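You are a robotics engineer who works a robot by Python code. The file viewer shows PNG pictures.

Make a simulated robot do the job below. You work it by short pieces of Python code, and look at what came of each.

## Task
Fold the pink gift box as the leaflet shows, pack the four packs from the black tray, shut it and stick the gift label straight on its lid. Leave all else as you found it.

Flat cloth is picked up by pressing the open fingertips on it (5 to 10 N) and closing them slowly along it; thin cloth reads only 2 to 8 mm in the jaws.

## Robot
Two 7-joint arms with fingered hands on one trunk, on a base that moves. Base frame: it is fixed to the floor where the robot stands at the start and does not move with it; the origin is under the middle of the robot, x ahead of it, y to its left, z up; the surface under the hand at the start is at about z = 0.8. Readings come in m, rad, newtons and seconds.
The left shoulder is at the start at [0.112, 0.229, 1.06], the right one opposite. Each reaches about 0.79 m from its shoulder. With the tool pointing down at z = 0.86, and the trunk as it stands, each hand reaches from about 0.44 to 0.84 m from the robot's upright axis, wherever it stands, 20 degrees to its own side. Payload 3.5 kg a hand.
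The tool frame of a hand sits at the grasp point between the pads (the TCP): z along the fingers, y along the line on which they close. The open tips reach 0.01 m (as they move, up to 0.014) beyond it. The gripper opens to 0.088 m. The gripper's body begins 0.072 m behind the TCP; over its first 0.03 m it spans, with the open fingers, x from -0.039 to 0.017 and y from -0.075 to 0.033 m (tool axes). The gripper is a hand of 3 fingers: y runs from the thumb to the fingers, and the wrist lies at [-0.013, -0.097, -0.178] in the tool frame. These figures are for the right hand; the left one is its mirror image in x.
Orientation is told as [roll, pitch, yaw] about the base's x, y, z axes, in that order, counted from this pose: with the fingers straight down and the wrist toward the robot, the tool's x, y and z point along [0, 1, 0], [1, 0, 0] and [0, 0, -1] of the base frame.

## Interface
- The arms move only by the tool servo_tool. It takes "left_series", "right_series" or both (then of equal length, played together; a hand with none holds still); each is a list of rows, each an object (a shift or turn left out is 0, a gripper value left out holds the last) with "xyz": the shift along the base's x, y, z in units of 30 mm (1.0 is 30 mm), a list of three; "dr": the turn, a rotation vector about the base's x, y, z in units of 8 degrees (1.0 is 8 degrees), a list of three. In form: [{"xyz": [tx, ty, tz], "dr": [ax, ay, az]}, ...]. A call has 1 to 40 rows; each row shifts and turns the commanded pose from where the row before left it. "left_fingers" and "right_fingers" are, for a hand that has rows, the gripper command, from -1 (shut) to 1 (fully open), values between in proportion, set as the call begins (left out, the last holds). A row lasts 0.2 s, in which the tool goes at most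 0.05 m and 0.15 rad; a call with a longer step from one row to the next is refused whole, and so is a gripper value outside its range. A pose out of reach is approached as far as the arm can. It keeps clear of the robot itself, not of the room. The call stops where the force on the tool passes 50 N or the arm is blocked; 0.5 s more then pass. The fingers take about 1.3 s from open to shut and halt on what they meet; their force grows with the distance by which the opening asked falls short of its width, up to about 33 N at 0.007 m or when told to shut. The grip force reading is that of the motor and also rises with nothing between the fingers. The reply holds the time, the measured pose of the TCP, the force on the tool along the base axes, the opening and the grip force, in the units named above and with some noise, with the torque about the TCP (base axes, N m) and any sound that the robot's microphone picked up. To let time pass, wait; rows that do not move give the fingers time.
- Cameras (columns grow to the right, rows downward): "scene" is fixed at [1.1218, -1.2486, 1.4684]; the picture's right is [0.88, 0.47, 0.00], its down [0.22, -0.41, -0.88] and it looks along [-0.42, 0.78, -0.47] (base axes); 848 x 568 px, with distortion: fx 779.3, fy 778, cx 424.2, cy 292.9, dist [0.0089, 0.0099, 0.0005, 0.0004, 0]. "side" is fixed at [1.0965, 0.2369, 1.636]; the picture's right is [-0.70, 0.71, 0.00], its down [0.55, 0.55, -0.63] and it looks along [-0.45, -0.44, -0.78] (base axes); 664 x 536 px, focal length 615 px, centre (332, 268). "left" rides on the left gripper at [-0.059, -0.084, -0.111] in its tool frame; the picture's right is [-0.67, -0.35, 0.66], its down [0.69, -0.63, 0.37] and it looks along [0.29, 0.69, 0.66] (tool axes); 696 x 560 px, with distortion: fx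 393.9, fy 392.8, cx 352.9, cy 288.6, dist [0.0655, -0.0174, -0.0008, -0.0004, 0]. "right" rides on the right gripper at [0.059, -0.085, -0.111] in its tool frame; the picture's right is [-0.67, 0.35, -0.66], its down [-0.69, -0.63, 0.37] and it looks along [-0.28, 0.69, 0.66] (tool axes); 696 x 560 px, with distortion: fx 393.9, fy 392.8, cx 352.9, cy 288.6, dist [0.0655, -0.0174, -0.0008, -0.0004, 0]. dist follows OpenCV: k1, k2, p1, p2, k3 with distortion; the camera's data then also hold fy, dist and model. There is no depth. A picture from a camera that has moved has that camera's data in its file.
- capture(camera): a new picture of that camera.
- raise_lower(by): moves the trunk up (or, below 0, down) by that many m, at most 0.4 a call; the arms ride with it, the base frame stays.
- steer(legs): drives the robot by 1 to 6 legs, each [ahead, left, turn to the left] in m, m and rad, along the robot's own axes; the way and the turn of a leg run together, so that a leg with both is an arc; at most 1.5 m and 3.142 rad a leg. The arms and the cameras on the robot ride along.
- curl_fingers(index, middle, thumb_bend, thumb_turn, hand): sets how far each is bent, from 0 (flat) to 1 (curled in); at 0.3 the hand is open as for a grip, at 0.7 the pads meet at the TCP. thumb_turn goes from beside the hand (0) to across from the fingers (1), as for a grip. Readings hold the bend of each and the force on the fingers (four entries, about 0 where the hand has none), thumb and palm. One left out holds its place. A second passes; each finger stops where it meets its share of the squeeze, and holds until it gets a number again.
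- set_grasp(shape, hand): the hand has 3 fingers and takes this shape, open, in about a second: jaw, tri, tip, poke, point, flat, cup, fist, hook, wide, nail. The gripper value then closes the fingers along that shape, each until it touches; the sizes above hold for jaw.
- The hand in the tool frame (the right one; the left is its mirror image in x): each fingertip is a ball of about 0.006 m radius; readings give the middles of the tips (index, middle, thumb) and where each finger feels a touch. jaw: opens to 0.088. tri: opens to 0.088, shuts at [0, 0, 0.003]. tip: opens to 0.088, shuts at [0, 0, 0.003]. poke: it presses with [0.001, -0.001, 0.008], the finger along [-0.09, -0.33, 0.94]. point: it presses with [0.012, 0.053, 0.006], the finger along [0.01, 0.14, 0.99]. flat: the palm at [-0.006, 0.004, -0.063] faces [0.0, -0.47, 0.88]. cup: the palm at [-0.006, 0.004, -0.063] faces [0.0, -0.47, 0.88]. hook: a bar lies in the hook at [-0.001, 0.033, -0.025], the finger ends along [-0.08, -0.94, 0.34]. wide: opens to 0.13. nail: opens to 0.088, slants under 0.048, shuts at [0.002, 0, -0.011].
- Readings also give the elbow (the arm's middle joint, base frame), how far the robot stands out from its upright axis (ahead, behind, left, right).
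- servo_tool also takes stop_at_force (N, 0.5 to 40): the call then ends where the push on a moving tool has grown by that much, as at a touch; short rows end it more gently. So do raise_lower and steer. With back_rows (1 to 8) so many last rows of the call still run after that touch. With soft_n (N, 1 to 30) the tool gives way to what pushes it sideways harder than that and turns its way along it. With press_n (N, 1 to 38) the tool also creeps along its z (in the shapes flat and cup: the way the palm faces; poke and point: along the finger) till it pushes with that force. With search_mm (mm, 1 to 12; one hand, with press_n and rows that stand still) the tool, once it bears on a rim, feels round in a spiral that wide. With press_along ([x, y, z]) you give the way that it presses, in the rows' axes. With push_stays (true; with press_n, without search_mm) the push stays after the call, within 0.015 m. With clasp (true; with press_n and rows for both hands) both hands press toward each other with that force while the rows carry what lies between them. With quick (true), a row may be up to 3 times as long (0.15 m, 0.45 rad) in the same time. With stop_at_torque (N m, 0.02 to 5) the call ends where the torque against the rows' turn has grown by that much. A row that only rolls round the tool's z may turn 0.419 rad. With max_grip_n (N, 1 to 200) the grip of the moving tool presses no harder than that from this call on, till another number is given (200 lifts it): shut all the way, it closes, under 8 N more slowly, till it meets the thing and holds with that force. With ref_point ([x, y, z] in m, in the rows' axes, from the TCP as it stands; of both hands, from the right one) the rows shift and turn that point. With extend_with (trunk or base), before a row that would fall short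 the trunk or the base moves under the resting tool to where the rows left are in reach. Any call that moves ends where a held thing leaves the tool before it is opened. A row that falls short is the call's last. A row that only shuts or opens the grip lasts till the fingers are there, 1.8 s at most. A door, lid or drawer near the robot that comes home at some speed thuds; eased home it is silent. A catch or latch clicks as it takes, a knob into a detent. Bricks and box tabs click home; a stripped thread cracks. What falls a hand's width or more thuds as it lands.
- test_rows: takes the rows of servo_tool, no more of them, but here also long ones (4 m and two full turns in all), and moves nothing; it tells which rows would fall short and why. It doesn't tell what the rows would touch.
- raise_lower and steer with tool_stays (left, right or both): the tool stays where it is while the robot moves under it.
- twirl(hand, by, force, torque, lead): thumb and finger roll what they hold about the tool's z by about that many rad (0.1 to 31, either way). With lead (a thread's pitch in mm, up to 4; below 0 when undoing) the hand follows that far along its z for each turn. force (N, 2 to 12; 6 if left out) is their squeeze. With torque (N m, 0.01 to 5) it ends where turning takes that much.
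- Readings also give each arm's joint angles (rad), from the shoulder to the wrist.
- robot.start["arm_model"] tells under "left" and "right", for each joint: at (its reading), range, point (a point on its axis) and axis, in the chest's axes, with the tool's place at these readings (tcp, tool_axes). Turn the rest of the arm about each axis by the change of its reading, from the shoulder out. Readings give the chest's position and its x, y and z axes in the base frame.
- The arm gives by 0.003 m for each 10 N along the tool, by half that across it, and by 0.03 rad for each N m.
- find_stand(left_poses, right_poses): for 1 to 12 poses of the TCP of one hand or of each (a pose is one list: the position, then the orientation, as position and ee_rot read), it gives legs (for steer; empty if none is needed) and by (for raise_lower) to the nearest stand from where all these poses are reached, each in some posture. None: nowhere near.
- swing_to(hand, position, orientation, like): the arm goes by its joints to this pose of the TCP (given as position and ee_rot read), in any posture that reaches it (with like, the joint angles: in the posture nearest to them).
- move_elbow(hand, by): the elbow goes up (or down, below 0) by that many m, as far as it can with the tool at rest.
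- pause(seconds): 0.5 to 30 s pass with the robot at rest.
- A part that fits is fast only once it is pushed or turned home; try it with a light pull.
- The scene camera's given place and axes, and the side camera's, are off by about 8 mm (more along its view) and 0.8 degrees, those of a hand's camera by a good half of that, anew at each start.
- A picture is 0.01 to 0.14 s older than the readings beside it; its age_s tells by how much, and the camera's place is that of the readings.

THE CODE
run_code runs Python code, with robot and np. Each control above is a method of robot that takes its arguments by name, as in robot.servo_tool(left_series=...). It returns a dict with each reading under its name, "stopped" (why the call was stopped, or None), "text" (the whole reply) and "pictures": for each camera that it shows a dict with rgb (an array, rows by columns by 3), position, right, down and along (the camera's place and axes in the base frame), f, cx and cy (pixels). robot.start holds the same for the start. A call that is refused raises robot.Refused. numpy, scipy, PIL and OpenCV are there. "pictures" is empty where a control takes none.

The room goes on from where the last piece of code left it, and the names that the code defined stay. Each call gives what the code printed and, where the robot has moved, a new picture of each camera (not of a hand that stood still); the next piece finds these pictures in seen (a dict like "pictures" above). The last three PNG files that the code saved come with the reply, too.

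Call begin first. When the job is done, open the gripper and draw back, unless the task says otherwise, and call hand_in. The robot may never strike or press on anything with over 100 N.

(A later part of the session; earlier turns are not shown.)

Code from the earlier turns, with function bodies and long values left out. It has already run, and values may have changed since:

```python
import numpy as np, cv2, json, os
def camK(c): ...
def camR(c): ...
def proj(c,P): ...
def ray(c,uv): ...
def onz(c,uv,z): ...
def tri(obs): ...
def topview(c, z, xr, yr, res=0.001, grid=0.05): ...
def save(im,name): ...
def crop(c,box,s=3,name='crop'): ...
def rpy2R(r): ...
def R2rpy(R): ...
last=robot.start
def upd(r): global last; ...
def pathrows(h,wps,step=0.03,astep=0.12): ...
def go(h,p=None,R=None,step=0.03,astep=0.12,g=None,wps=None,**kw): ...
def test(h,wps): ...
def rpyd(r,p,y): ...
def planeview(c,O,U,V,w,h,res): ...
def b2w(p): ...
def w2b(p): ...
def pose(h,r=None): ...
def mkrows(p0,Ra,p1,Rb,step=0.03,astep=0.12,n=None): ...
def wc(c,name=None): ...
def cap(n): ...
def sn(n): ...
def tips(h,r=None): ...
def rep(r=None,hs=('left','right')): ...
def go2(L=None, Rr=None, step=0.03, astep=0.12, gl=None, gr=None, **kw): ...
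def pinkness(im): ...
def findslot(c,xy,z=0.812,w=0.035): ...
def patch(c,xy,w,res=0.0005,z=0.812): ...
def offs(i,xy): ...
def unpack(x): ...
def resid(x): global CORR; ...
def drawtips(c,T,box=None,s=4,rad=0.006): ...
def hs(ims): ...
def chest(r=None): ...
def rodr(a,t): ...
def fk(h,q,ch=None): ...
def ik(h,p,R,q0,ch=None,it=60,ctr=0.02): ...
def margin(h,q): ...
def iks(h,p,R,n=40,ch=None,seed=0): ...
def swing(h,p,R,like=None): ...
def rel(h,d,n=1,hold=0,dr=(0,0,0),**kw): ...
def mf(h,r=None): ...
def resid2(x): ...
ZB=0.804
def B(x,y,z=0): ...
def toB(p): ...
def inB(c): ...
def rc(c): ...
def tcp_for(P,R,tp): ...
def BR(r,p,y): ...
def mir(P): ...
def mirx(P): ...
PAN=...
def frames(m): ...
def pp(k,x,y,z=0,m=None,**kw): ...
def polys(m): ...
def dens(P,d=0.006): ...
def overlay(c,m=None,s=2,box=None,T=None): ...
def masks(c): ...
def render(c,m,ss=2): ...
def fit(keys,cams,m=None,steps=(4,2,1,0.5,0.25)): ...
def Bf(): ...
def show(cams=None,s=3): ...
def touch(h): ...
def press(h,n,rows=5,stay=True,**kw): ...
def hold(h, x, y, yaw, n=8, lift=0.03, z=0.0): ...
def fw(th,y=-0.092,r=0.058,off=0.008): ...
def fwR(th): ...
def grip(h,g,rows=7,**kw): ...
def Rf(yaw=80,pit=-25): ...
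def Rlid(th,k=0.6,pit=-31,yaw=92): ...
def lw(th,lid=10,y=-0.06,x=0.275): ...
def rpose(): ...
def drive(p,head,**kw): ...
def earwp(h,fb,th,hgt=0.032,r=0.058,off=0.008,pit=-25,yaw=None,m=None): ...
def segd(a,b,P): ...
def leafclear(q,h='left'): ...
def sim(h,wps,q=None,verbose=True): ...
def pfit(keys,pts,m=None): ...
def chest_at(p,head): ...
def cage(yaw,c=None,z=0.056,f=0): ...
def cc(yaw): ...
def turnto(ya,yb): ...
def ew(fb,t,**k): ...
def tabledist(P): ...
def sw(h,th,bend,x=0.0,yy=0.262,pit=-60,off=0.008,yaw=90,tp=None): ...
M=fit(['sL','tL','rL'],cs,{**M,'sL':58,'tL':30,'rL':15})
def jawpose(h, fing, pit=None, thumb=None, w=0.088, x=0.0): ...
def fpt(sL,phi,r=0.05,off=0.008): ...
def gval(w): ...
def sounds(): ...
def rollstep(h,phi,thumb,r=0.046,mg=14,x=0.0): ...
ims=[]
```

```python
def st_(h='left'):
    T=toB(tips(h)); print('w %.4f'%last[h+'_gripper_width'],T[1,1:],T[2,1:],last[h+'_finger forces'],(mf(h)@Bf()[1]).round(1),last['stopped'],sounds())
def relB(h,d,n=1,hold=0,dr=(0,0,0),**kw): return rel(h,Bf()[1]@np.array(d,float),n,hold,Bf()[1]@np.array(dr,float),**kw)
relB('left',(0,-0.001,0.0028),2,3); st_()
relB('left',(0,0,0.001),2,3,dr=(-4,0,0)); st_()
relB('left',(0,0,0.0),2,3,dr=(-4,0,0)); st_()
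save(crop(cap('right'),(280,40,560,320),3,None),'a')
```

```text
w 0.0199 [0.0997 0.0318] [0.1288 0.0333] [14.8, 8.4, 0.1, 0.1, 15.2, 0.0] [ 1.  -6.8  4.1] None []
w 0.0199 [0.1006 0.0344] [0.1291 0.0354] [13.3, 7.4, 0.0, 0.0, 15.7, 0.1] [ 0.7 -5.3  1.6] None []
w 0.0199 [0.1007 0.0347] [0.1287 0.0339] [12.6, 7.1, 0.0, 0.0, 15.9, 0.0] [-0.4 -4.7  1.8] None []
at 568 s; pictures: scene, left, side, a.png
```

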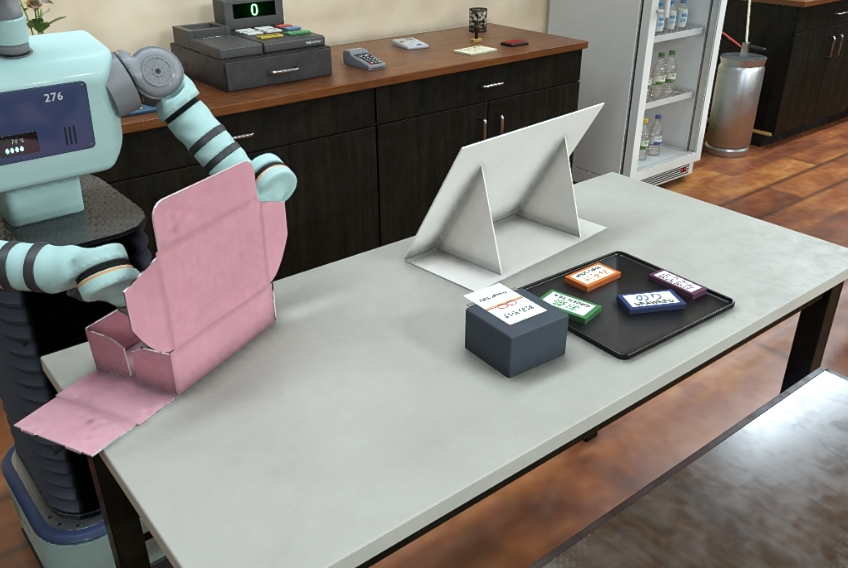

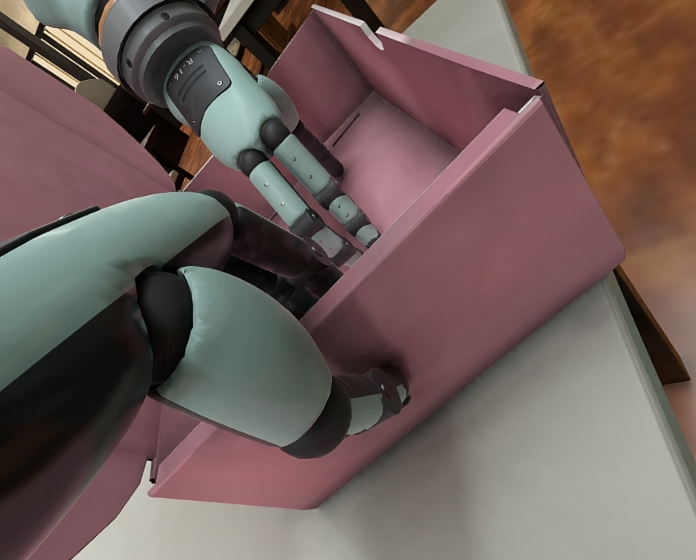

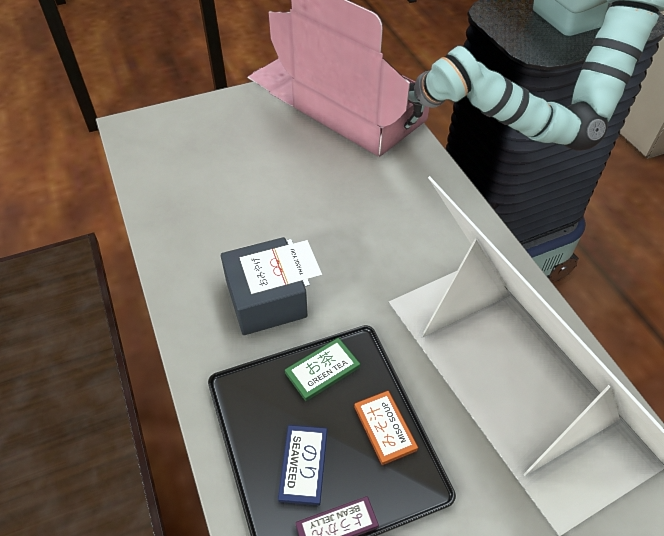

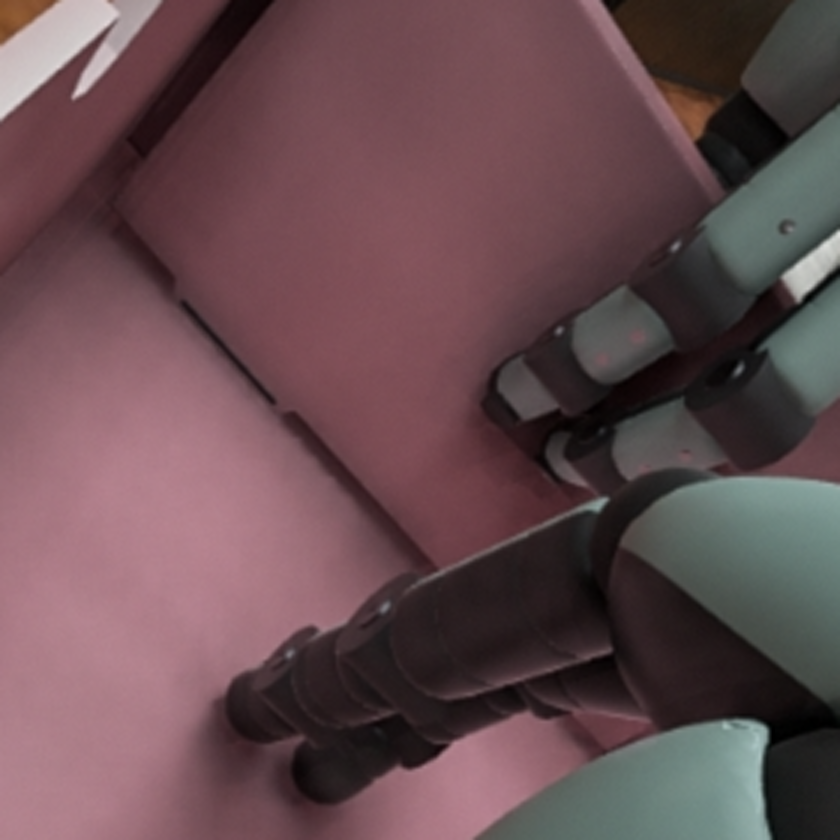

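```python
cR=cap('right')
print('tab',toB(onz(cR,[(341,140),(371.7,174.3)],ZB+0.0005)))
print('slot',toB(onz(cR,[(344,119),(382,163)],ZB)))
print('corner',toB(onz(cR,[(280+117/3,40+207/3)],ZB+0.003)))
print(last['left_touch'],touch('left'),last['left_bend'],last['left_fingertips'])
cL=cap('left'); save(hs([crop(cL,(440,40,620,200),5,None),crop(cL,(120,400,280,540),5,None)]),'a')
save(crop(cR,(300,90,420,210),8,None),'b')
```

```text
tab [[-0.0568  0.0973  0.0005]
 [-0.0325  0.097   0.0005]]
slot [[-0.0617  0.1163  0.    ]
 [-0.0294  0.1156  0.    ]]
corner [[-0.0751  0.0974  0.003 ]]
[[-0.0047, 0.0129, 0.0042], [0.01, 0.0131, 0.0036], [-0.0001, -0.0073, 0.0009]] [[-0.0049, 0.1048, 0.0326], [0.0098, 0.1047, 0.0332], [-0.0003, 0.1252, 0.0342]] [0.61, 0.61, 0.63, 1.0] [[-0.0065, 0.0162, 0.0025], [0.0091, 0.0172, 0.0024], [-0.0005, -0.0108, 0.0009]]
at 570 s; pictures: a.png, b.png
```

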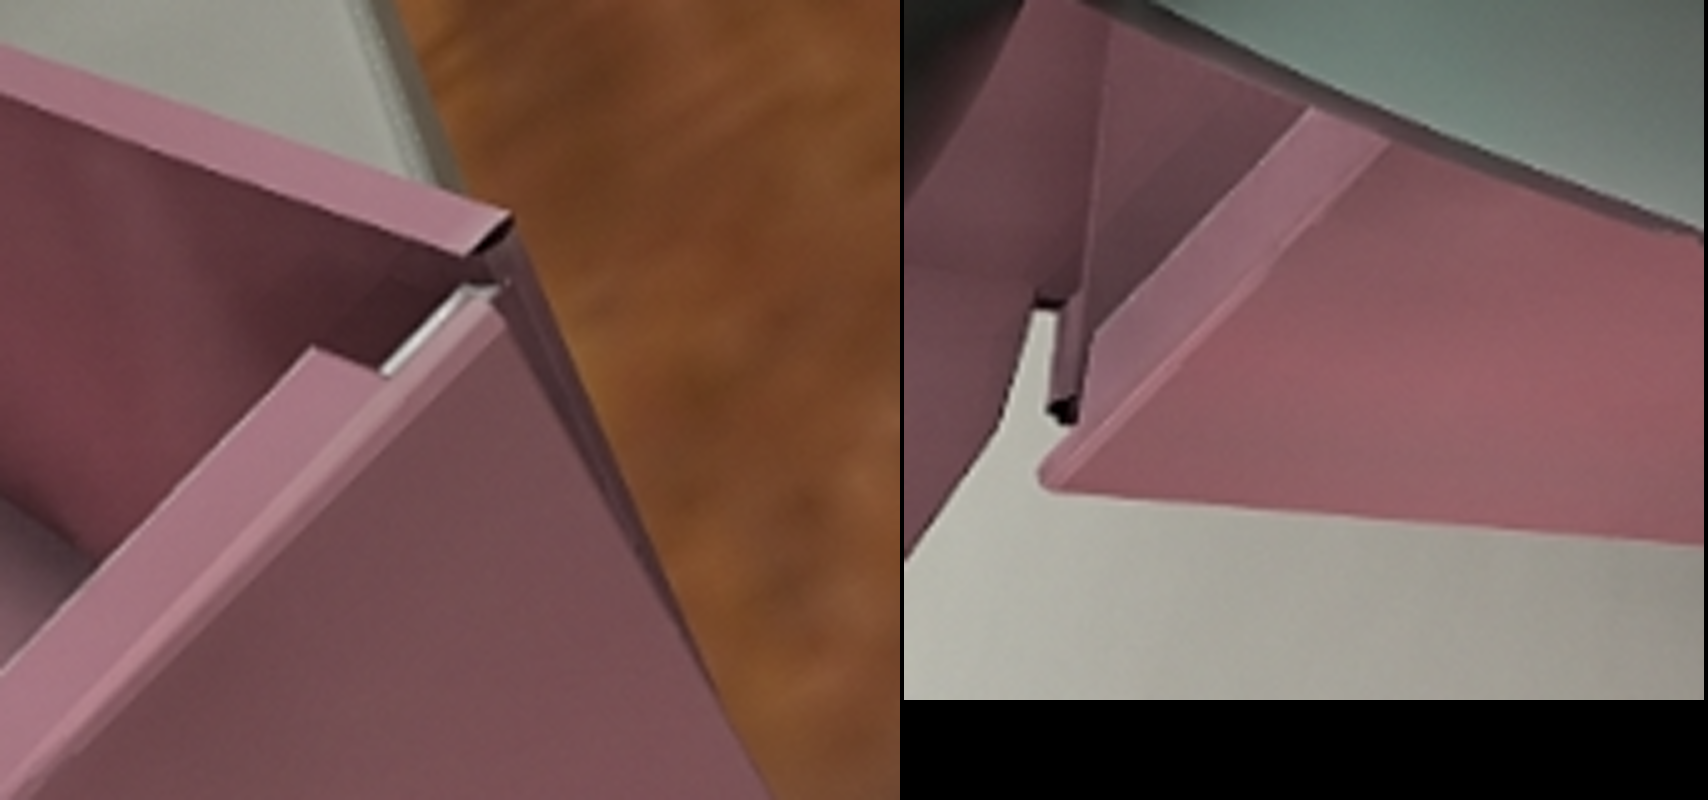

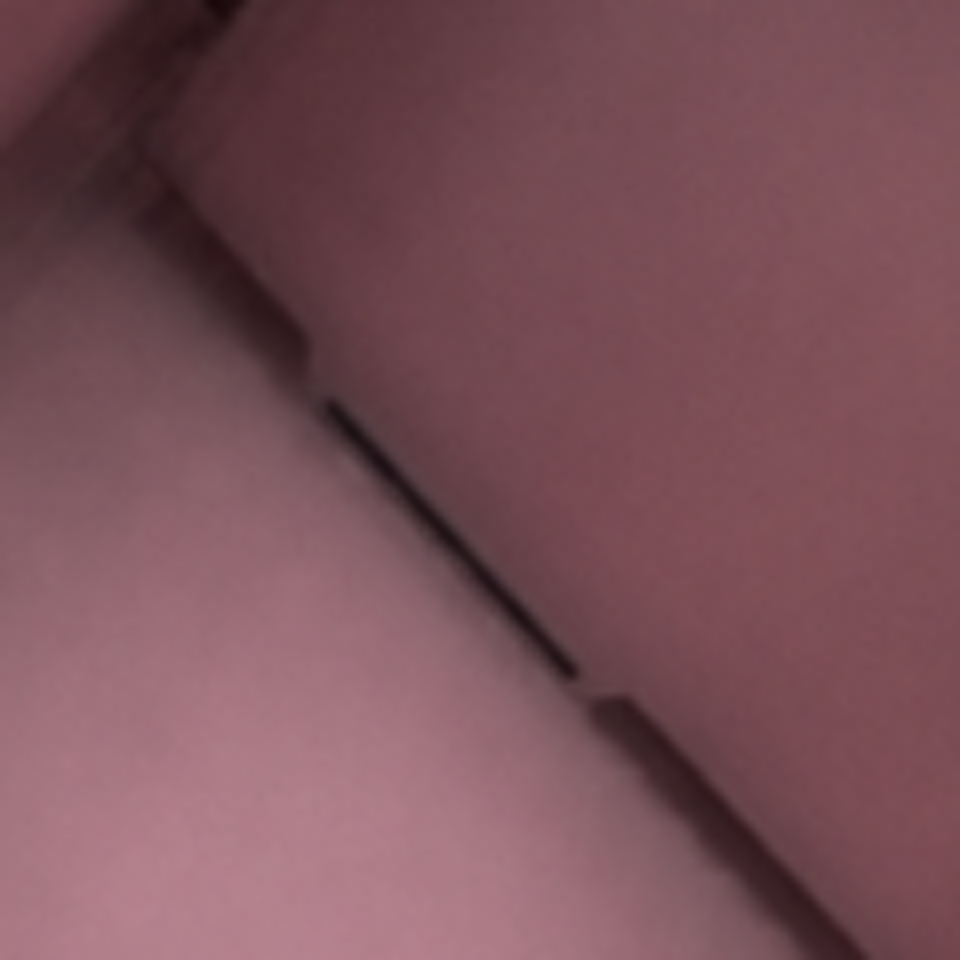

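```python
import inspect
print(PAN)
rep(); print(last['text'])
cs={n:cap(n) for n in ['scene','side','left','right']}
save(hs([cs['scene']['rgb'],cs['side']['rgb']]),'a'); save(hs([cs['left']['rgb'],cs['right']['rgb']]),'b')
```

```text
{'base': (None, None, None, [(-0.08, -0.122), (-0.08, 0.122), (0.08, 0.122), (0.08, -0.122)]), 'front': ('base', (-0.08, 0), (0, 1, 0), [(-0.08, -0.121), (-0.08, 0.121), (-0.153, 0.121), (-0.153, 0.011), (-0.145, 0.008), (-0.142, 0), (-0.145, -0.008), (-0.153, -0.011), (-0.153, -0.121)]), 'back': ('base', (0.081, 0), (0, -1, 0), [(0.081, -0.121), (0.081, 0.121), (0.155, 0.121), (0.155, -0.121)]), 'lid': ('back', (0.155, 0), (0, -1, 0), [(0.155, -0.112), (0.155, 0.112), (0.31, 0.112), (0.31, -0.112)]), 'tuck': ('lid', (0.31, 0), (0, -1, 0), [(0.31, -0.108), (0.31, 0.108), (0.358, 0.108), (0.371, 0.102), (0.376, 0.09), (0.376, -0.09), (0.371, -0.102), (0.358, -0.108)]), 'eFL': ('front', (0, 0.121), (1, 0, 0), [(-0.083, 0.121), (-0.083, 0.193), (-0.086, 0.196), (-0.135, 0.196), (-0.147, 0.172), (-0.151, 0.121)]), 'eBL': ('back', (0, 0.121), (1, 0, 0), [(0.083, 0.121), (0.083, 0.193), (0.086, 0.196), (0.136, 0.196), (0.148, 0.172), (0.152, 0.121)]), 'dL': ('lid', (0, 0.112), (1, 0, 0), [(0.157, 0.112), (0.158, 0.122), (0.168, 0.141), (0.19, 0.16), (0.222, 0.176), (0.281, 0.176), (0.302, 0.112)]), 'sL': ('base', (0, 0.122), (1, 0, 0), [(-0.081, 0.122), (-0.081, 0.196), (0.081, 0.196), (0.081, 0.122)]), 'tL': ('sL', (0, 0.196), (1, 0, 0), [(-0.078, 0.196), (-0.078, 0.203), (0.078, 0.203), (0.078, 0.196)]), 'rL': ('tL', (0, 0.203), (1, 0, 0), [(-0.078, 0.203), (-0.075, 0.276), (-0.058, 0.276), (-0.056, 0.279), (-0.028, 0.279), (-0.026, 0.276), (0.026, 0.276), (0.028, 0.279), (0.056, 0.279), (0.058, 0.276), (0.075, 0.276), (0.078, 0.203)]), 'eFR':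 ('front', (0, -0.121), (-1, 0, 0), [(-0.083, -0.121), (-0.083, -0.193), (-0.086, -0.196), (-0.135, -0.196), (-0.147, -0.172), (-0.151, -0.121)]), 'eBR': ('back', (0, -0.121), (-1, 0, 0), [(0.083, -0.121), (0.083, -0.193), (0.086, -0.196), (0.136, -0.196), (0.148, -0.172), (0.152, -0.121)]), 'dR': ('lid', (0, -0.112), (-1, 0, 0), [(0.157, -0.112), (0.158, -0.122), (0.168, -0.141), (0.19, -0.16), (0.222, -0.176), (0.281, -0.176), (0.302, -0.112)]), 'sR': ('base', (0, -0.122), (-1, 0, 0), [(-0.081, -0.122), (-0.081, -0.196), (0.081, -0.196), (0.081, -0.122)]), 'tR': ('sR', (0, -0.196), (-1, 0, 0), [(-0.078, -0.196), (-0.078, -0.203), (0.078, -0.203), (0.078, -0.196)]), 'rR': ('tR', (0, -0.203), (-1, 0, 0), [(-0.078, -0.203), (-0.075, -0.276), (-0.058, -0.276), (-0.056, -0.279), (-0.028, -0.279), (-0.026, -0.276), (0.026, -0.276), (0.028, -0.279), (0.056, -0.279), (0.058, -0.276), (0.075, -0.276), (0.078, -0.203)])}
t 567.7 stopped None
left [-0.0763 -0.058   0.8397] [ -0.1  -4.6 -58.9] F [ 1.1 -4.4  2. ] w 0.0199 g 21.7 ff [12.6, 7.1, 0.0, 0.0, 15.9, 0.0] elb [-0.37  0.11  0.89]
right [-0.0157 -0.1864  0.8102] [ -0.6  -1.5 115.6] F [ 0.1  2.1 16.3] w 0.0771 g 0.0 ff [0.0, 7.4, 0.0, 0.1, 9.0, 0.0] elb [-0.16 -0.48  1.01]
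  > left_mean force: [-0.15, -4.67, 1.76]
  > left_touch: [[-0.0047, 0.0129, 0.0042], [0.01, 0.0131, 0.0036], [-0.0001, -0.0073, 0.0009]]
  > right_mean force: [0.87, 1.35, 16.25]
  > right_still pressing with: 16
  > right_touch: [-, [-0.0068, 0.0523, 0.009], [0.0038, -0.0535, 0.0065]]
  > left joints allow a turn about the tool's z of: [4.014, -1.92]
time: 567.7
left_position: [0.2703, -0.3746, 0.8397]
left_ee_rot: [-0.002, -0.081, -1.525]
left_wrist_force: [-1.1, -4.4, 2.0]
left_mean force: [-0.15, -4.67, 1.76]
left_ft_torque: [-0.02, -0.02, -0.05]
left_gripper_width: 0.0199
left_gripper_force: 21.7
left_shape: jaw
left_bend: [0.61, 0.61, 0.63, 1.0]
left_finger forces: [12.6, 7.1, 0.0, 0.0, 15.9, 0.0]
left_fingertips: [[-0.0065, 0.0162, 0.0025], [0.0091, 0.0172, 0.0024], [-0.0005, -0.0108, 0.0009]]
left_touch: [[-0.0047, 0.0129, 0.0042], [0.01, 0.0131, 0.0036], [-0.0001, -0.0073, 0.0009]]
left_joint angles: [0.576, 0.469, -0.126, 1.808, 1.623, -1.834, -0.03]
left_elbow: [0.0862, -0.0876, 0.8869]
right_position: [0.2623, -0.5163, 0.8102]
right_ee_rot: [-0.01, -0.026, 1.52]
right_wrist_force: [1.1, 1.8, 16.3]
right_mean force: [0.87, 1.35, 16.25]
right_still pressing with: 16
right_ft_torque: [-0.08, 0.02, 0.05]
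right_gripper_width: 0.0771
right_gripper_force: 0.0
right_shape: jaw
right_bend: [0.31, 0.3, 0.38, 0.97]
right_finger forces: [0.0, 7.4, 0.0, 0.1, 9.0, 0.0]
right_fingertips: [[0.0049, 0.0483, 0.0025], [-0.0093, 0.0494, 0.003], [0.0007, -0.0482, -0.0003]]
right_touch: [-, [-0.0068, 0.0523, 0.009], [0.0038, -0.0535, 0.0065]]
right_joint angles: [1.251, 0.344, -0.906, 0.962, 2.103, -1.527, -0.805]
right_elbow: [-0.0088, -0.7028, 1.0094]
left joints allow a turn about the tool's z of: [4.014, -1.92]
trunk travel left (down, up): [-0.207, 0.248]
robot x, y, heading: [-0.249, -0.3358, -0.371]
stands out: [0.644, 0.256, 0.424, 0.327]
chest position: [-0.2286, -0.3439, 1.1292]
chest axes: [[0.9188, -0.359, -0.1639], [0.3639, 0.9314, 0.0], [0.1527, -0.0597, 0.9865]]
at 573 s; pictures: a.png, b.png
```

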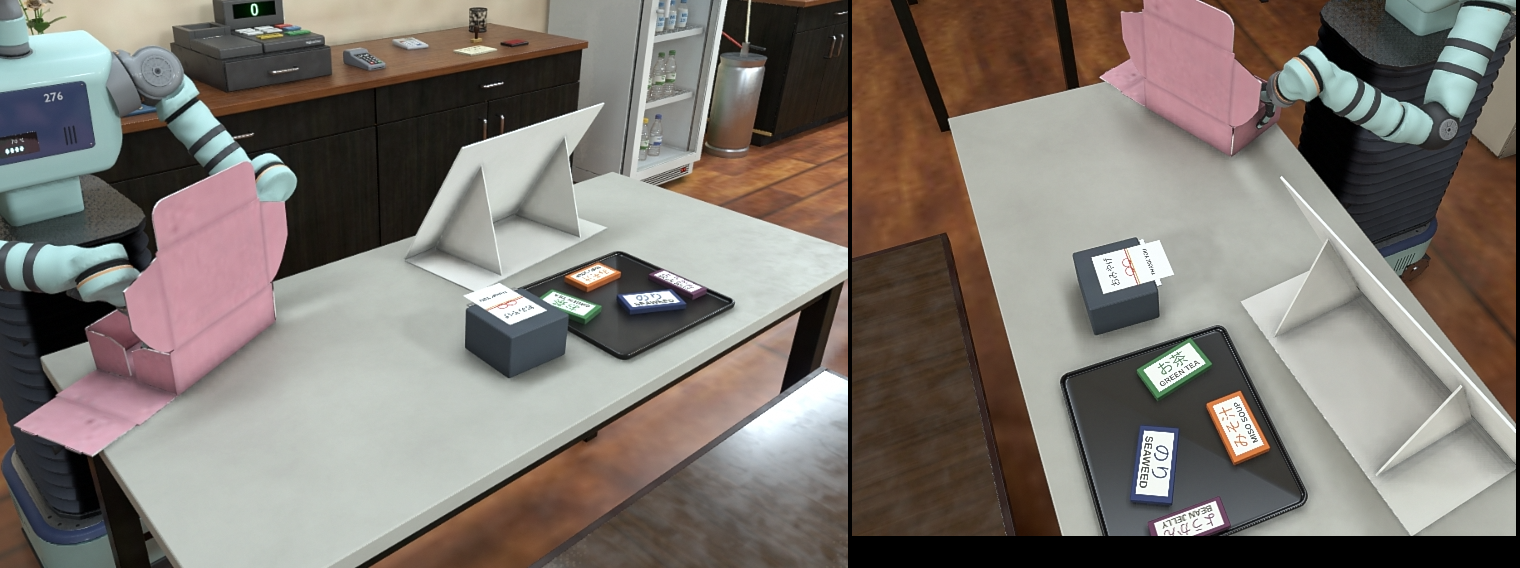

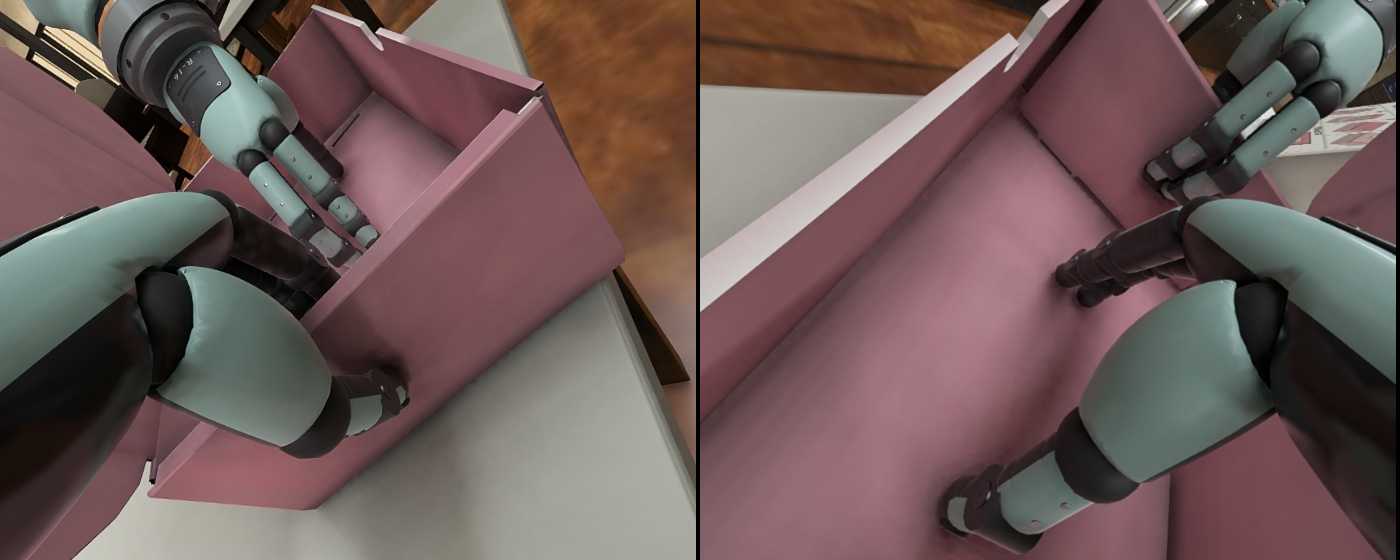

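```python
a=crop(cs['right'],(290,60,460,250),4,None)
grip('left',-1,rows=8,max_grip_n=200); st_()
c=cap('right'); b=crop(c,(290,60,460,250),4,None); save(hs([a,b]),'a')
```

```text
w 0.0107 [0.1123 0.035 ] [0.1291 0.0328] [15.4, 9.4, 0.0, 0.0, 25.8, 0.0] [-0.7 -0.4  1.3] None []
at 577 s; pictures: scene, left, side, a.png
```

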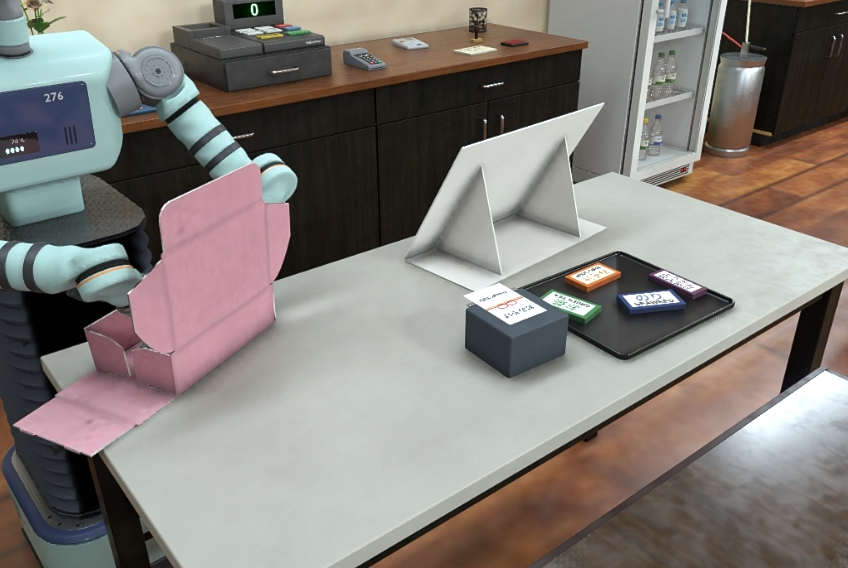

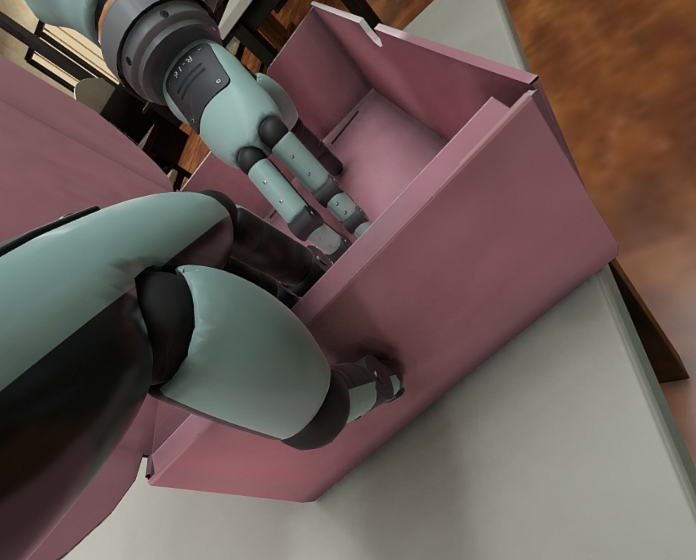

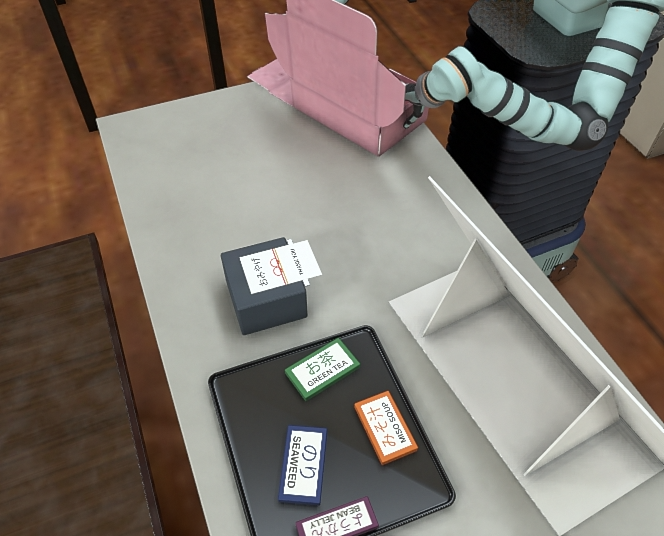

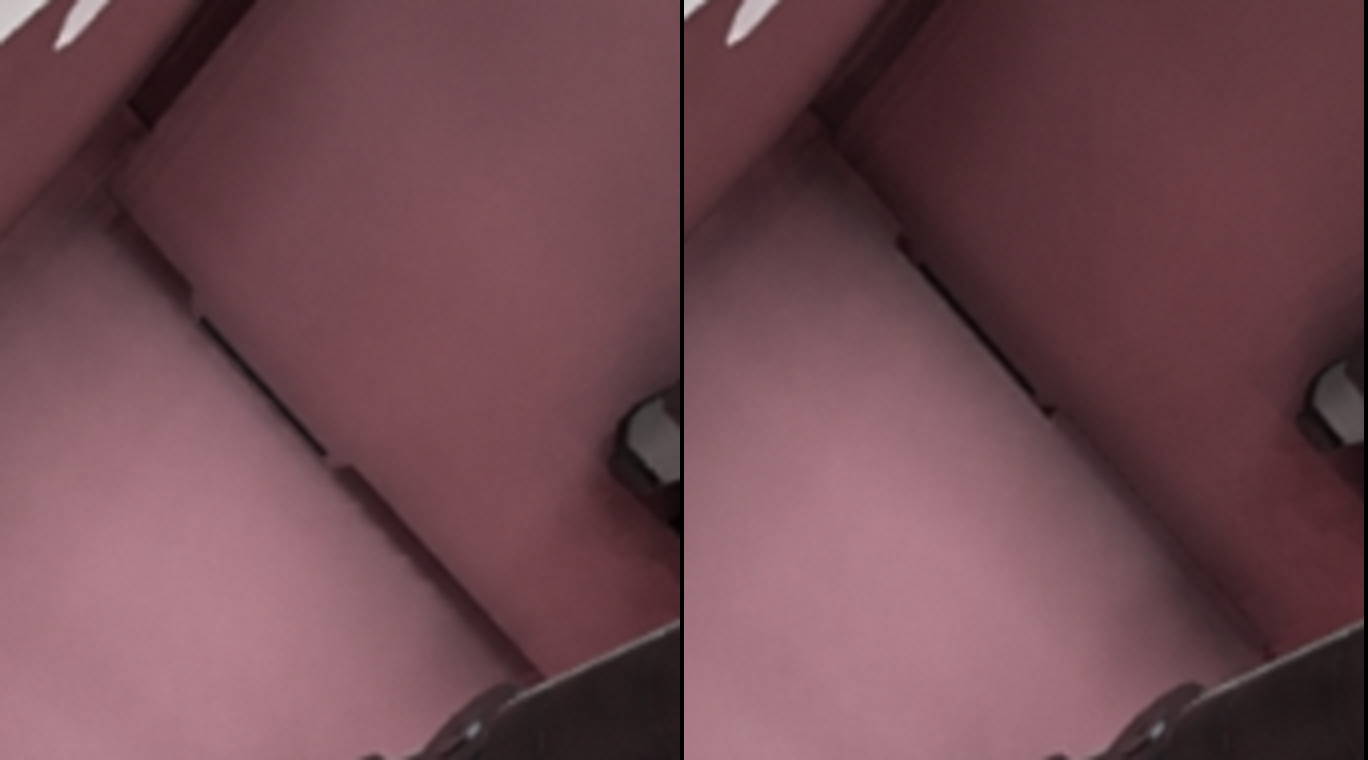

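```python
print(last['text'])
c=cap('right'); save(hs([c['rgb'],crop(c,(320,90,420,190),6,None)]),'a')
print(touch('left'), toB(tips('left')))
```

```text
time: 576.6
left_position: [0.2718, -0.371, 0.8391]
left_ee_rot: [0.0, -0.079, -1.523]
left_wrist_force: [-1.2, 2.7, 1.9]
left_mean force: [-0.7, -0.47, 1.26]
left_ft_torque: [0.02, -0.01, -0.05]
left_gripper_width: 0.0107
left_gripper_force: 32.7
left_shape: jaw
left_bend: [0.7, 0.7, 0.66, 1.0]
left_finger forces: [15.4, 9.4, 0.0, 0.0, 25.8, 0.0]
left_fingertips: [[-0.0048, 0.0084, 0.002], [0.0093, 0.0093, 0.0008], [-0.0016, -0.0077, 0.0017]]
left_touch: [[-0.0043, 0.0052, -0.0001], [0.0092, 0.0066, 0.0008], [-0.0006, -0.0037, 0.0009]]
left_joint angles: [0.576, 0.471, -0.124, 1.808, 1.621, -1.836, -0.028]
left_elbow: [0.0836, -0.0845, 0.8891]
right_position: [0.2627, -0.5165, 0.8103]
right_ee_rot: [-0.01, -0.028, 1.519]
right_wrist_force: [0.9, -0.7, 16.6]
right_mean force: [1.16, 0.18, 16.62]
right_still pressing with: 16
right_ft_torque: [0.07, -0.03, 0.04]
right_gripper_width: 0.0769
right_gripper_force: 0.0
right_shape: jaw
right_bend: [0.31, 0.3, 0.38, 0.97]
right_finger forces: [0.0, 8.8, 0.1, 0.0, 7.4, 0.1]
right_fingertips: [[0.0049, 0.0483, 0.0025], [-0.0086, 0.0492, 0.0028], [0.0007, -0.0482, -0.0003]]
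right_touch: [-, [-0.0071, 0.0526, 0.0105], [0.0046, -0.0519, 0.006]]
right_joint angles: [1.251, 0.346, -0.904, 0.962, 2.105, -1.527, -0.806]
right_elbow: [-0.0088, -0.7028, 1.0094]
left joints allow a turn about the tool's z of: [4.014, -1.92]
trunk travel left (down, up): [-0.207, 0.248]
robot x, y, heading: [-0.249, -0.3358, -0.371]
stands out: [0.644, 0.256, 0.425, 0.327]
chest position: [-0.2285, -0.3441, 1.1287]
chest axes: [[0.9188, -0.3591, -0.1638], [0.3639, 0.9314, -0.0007], [0.1528, -0.059, 0.9865]]
[[-0.0028, 0.1164, 0.0356], [0.0107, 0.115, 0.0348], [0.0008, 0.1252, 0.0339]] [[-0.0033  0.113   0.0338]
 [ 0.0108  0.1123  0.035 ]
 [-0.0002  0.1291  0.0328]]
at 579 s; pictures: a.png
```

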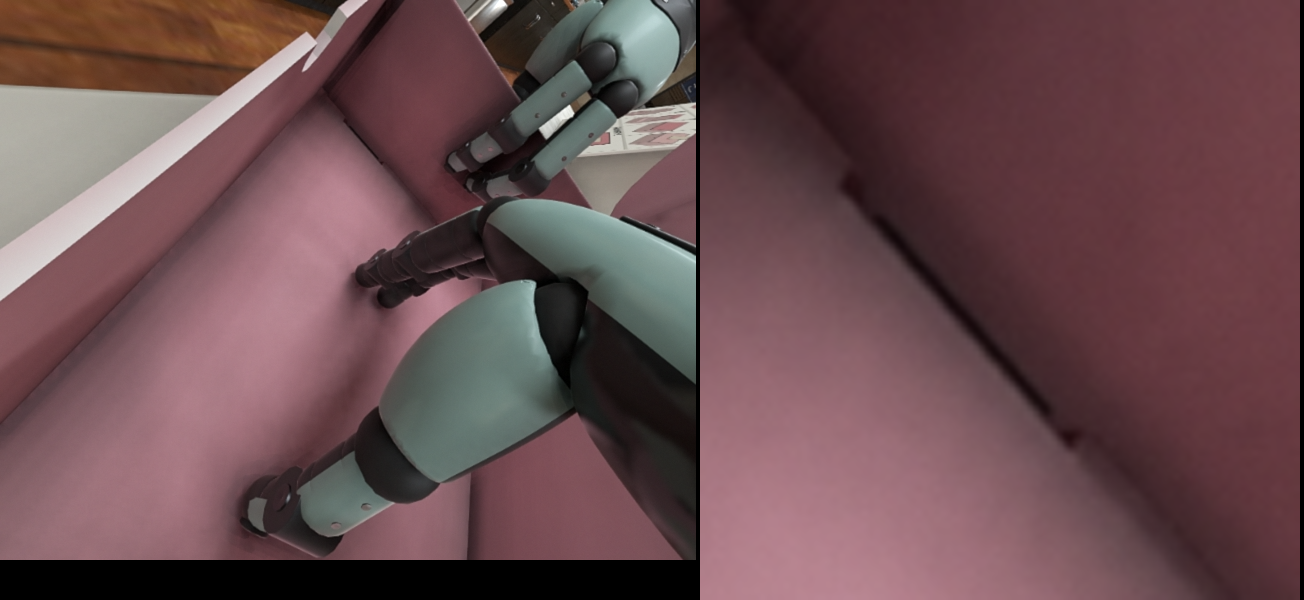

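```python
grip('left',gval(0.035),rows=8); st_(); print(last['text'].split('\n')[-3:])
c=cap('right'); save(hs([c['rgb'],crop(c,(320,90,420,190),6,None)]),'a')
```

```text
w 0.0349 [0.0978 0.0336] [0.1457 0.0312] [0.0, 0.1, 0.0, 0.0, 0.0, 0.1] [ 0.2 -0.1  0.2] None ['heard: click, click']
['chest position: [-0.2287, -0.3445, 1.1287]', 'chest axes: [[0.9188, -0.3591, -0.1639], [0.3639, 0.9314, -0.0003], [0.1527, -0.0594, 0.9865]]', 'heard: click, click']
at 584 s; pictures: scene, left, side, a.png
```

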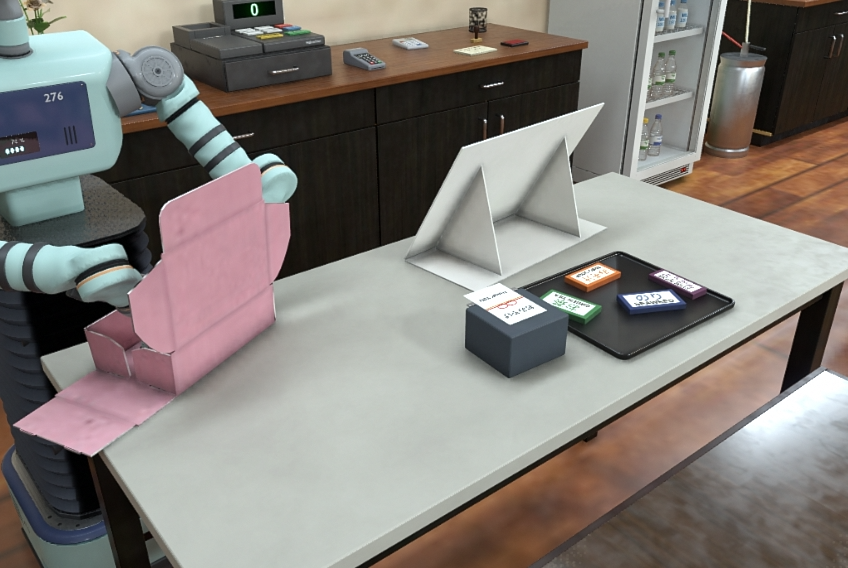

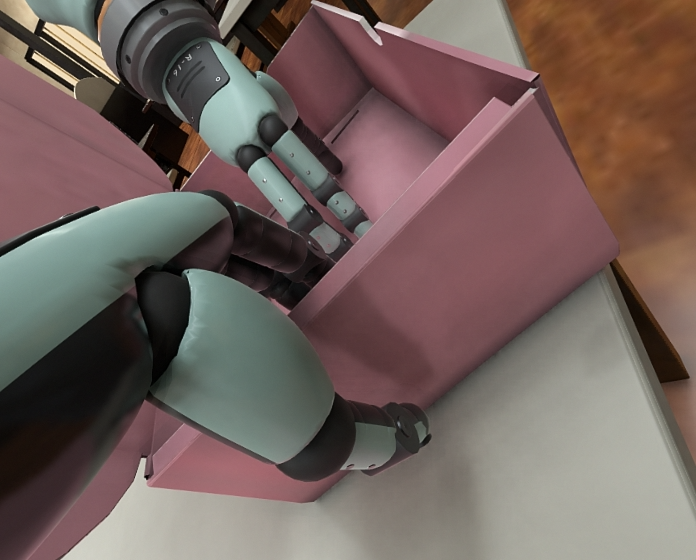

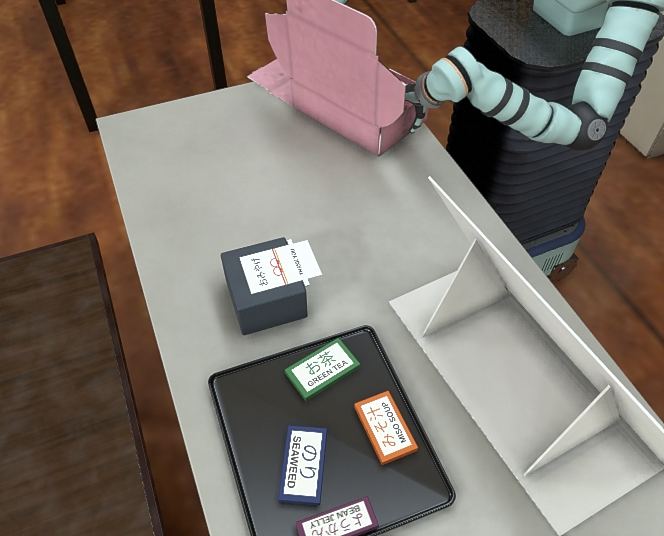

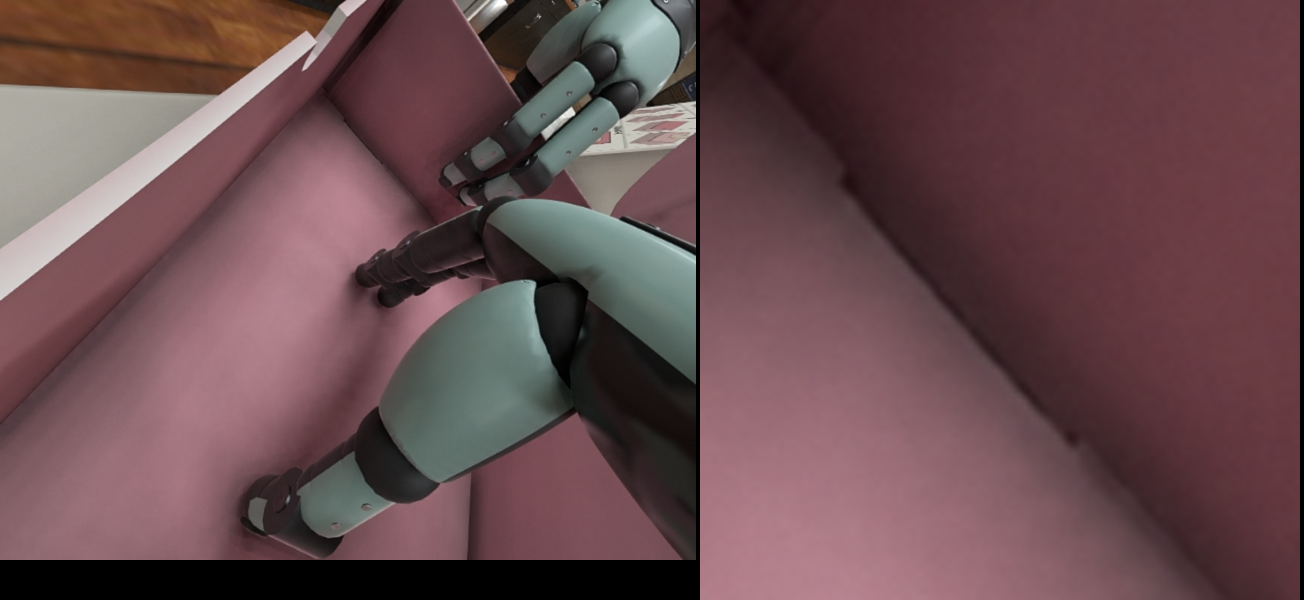

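```python
M.update(sL=90,tL=90,rL=90)
sc,sd=cap('scene'),cap('side')
for uv in [(97,130),(220,88),(575,275)]: print(uv,onz(sd,uv,0.0))
M=fit(['x','y','yaw','front','back','lid','eFR','eBR','sR','tuck'],[sc,sd],steps=(2,1,0.5))
save(hs([overlay(sc,s=2.5),overlay(sd,s=2.5)]),'a')
save(crop(sc,(60,290,210,410),6,None),'b')
```

```text
(97, 130) [[ 0.6982 -1.3546  0.    ]]
(220, 88) [[ 0.1569 -1.4947  0.    ]]
(575, 275) [[-0.8003 -0.1048 -0.    ]]
cost 564 {'x': -0.0148, 'y': -0.1586, 'yaw': 30.2, 'front': 81.4, 'back': 89.0, 'lid': -1.9, 'eFR': 91.0, 'eBR': 92.0, 'sR': 0.0, 'tuck': -0.8}
at 587 s; pictures: a.png, b.png
```

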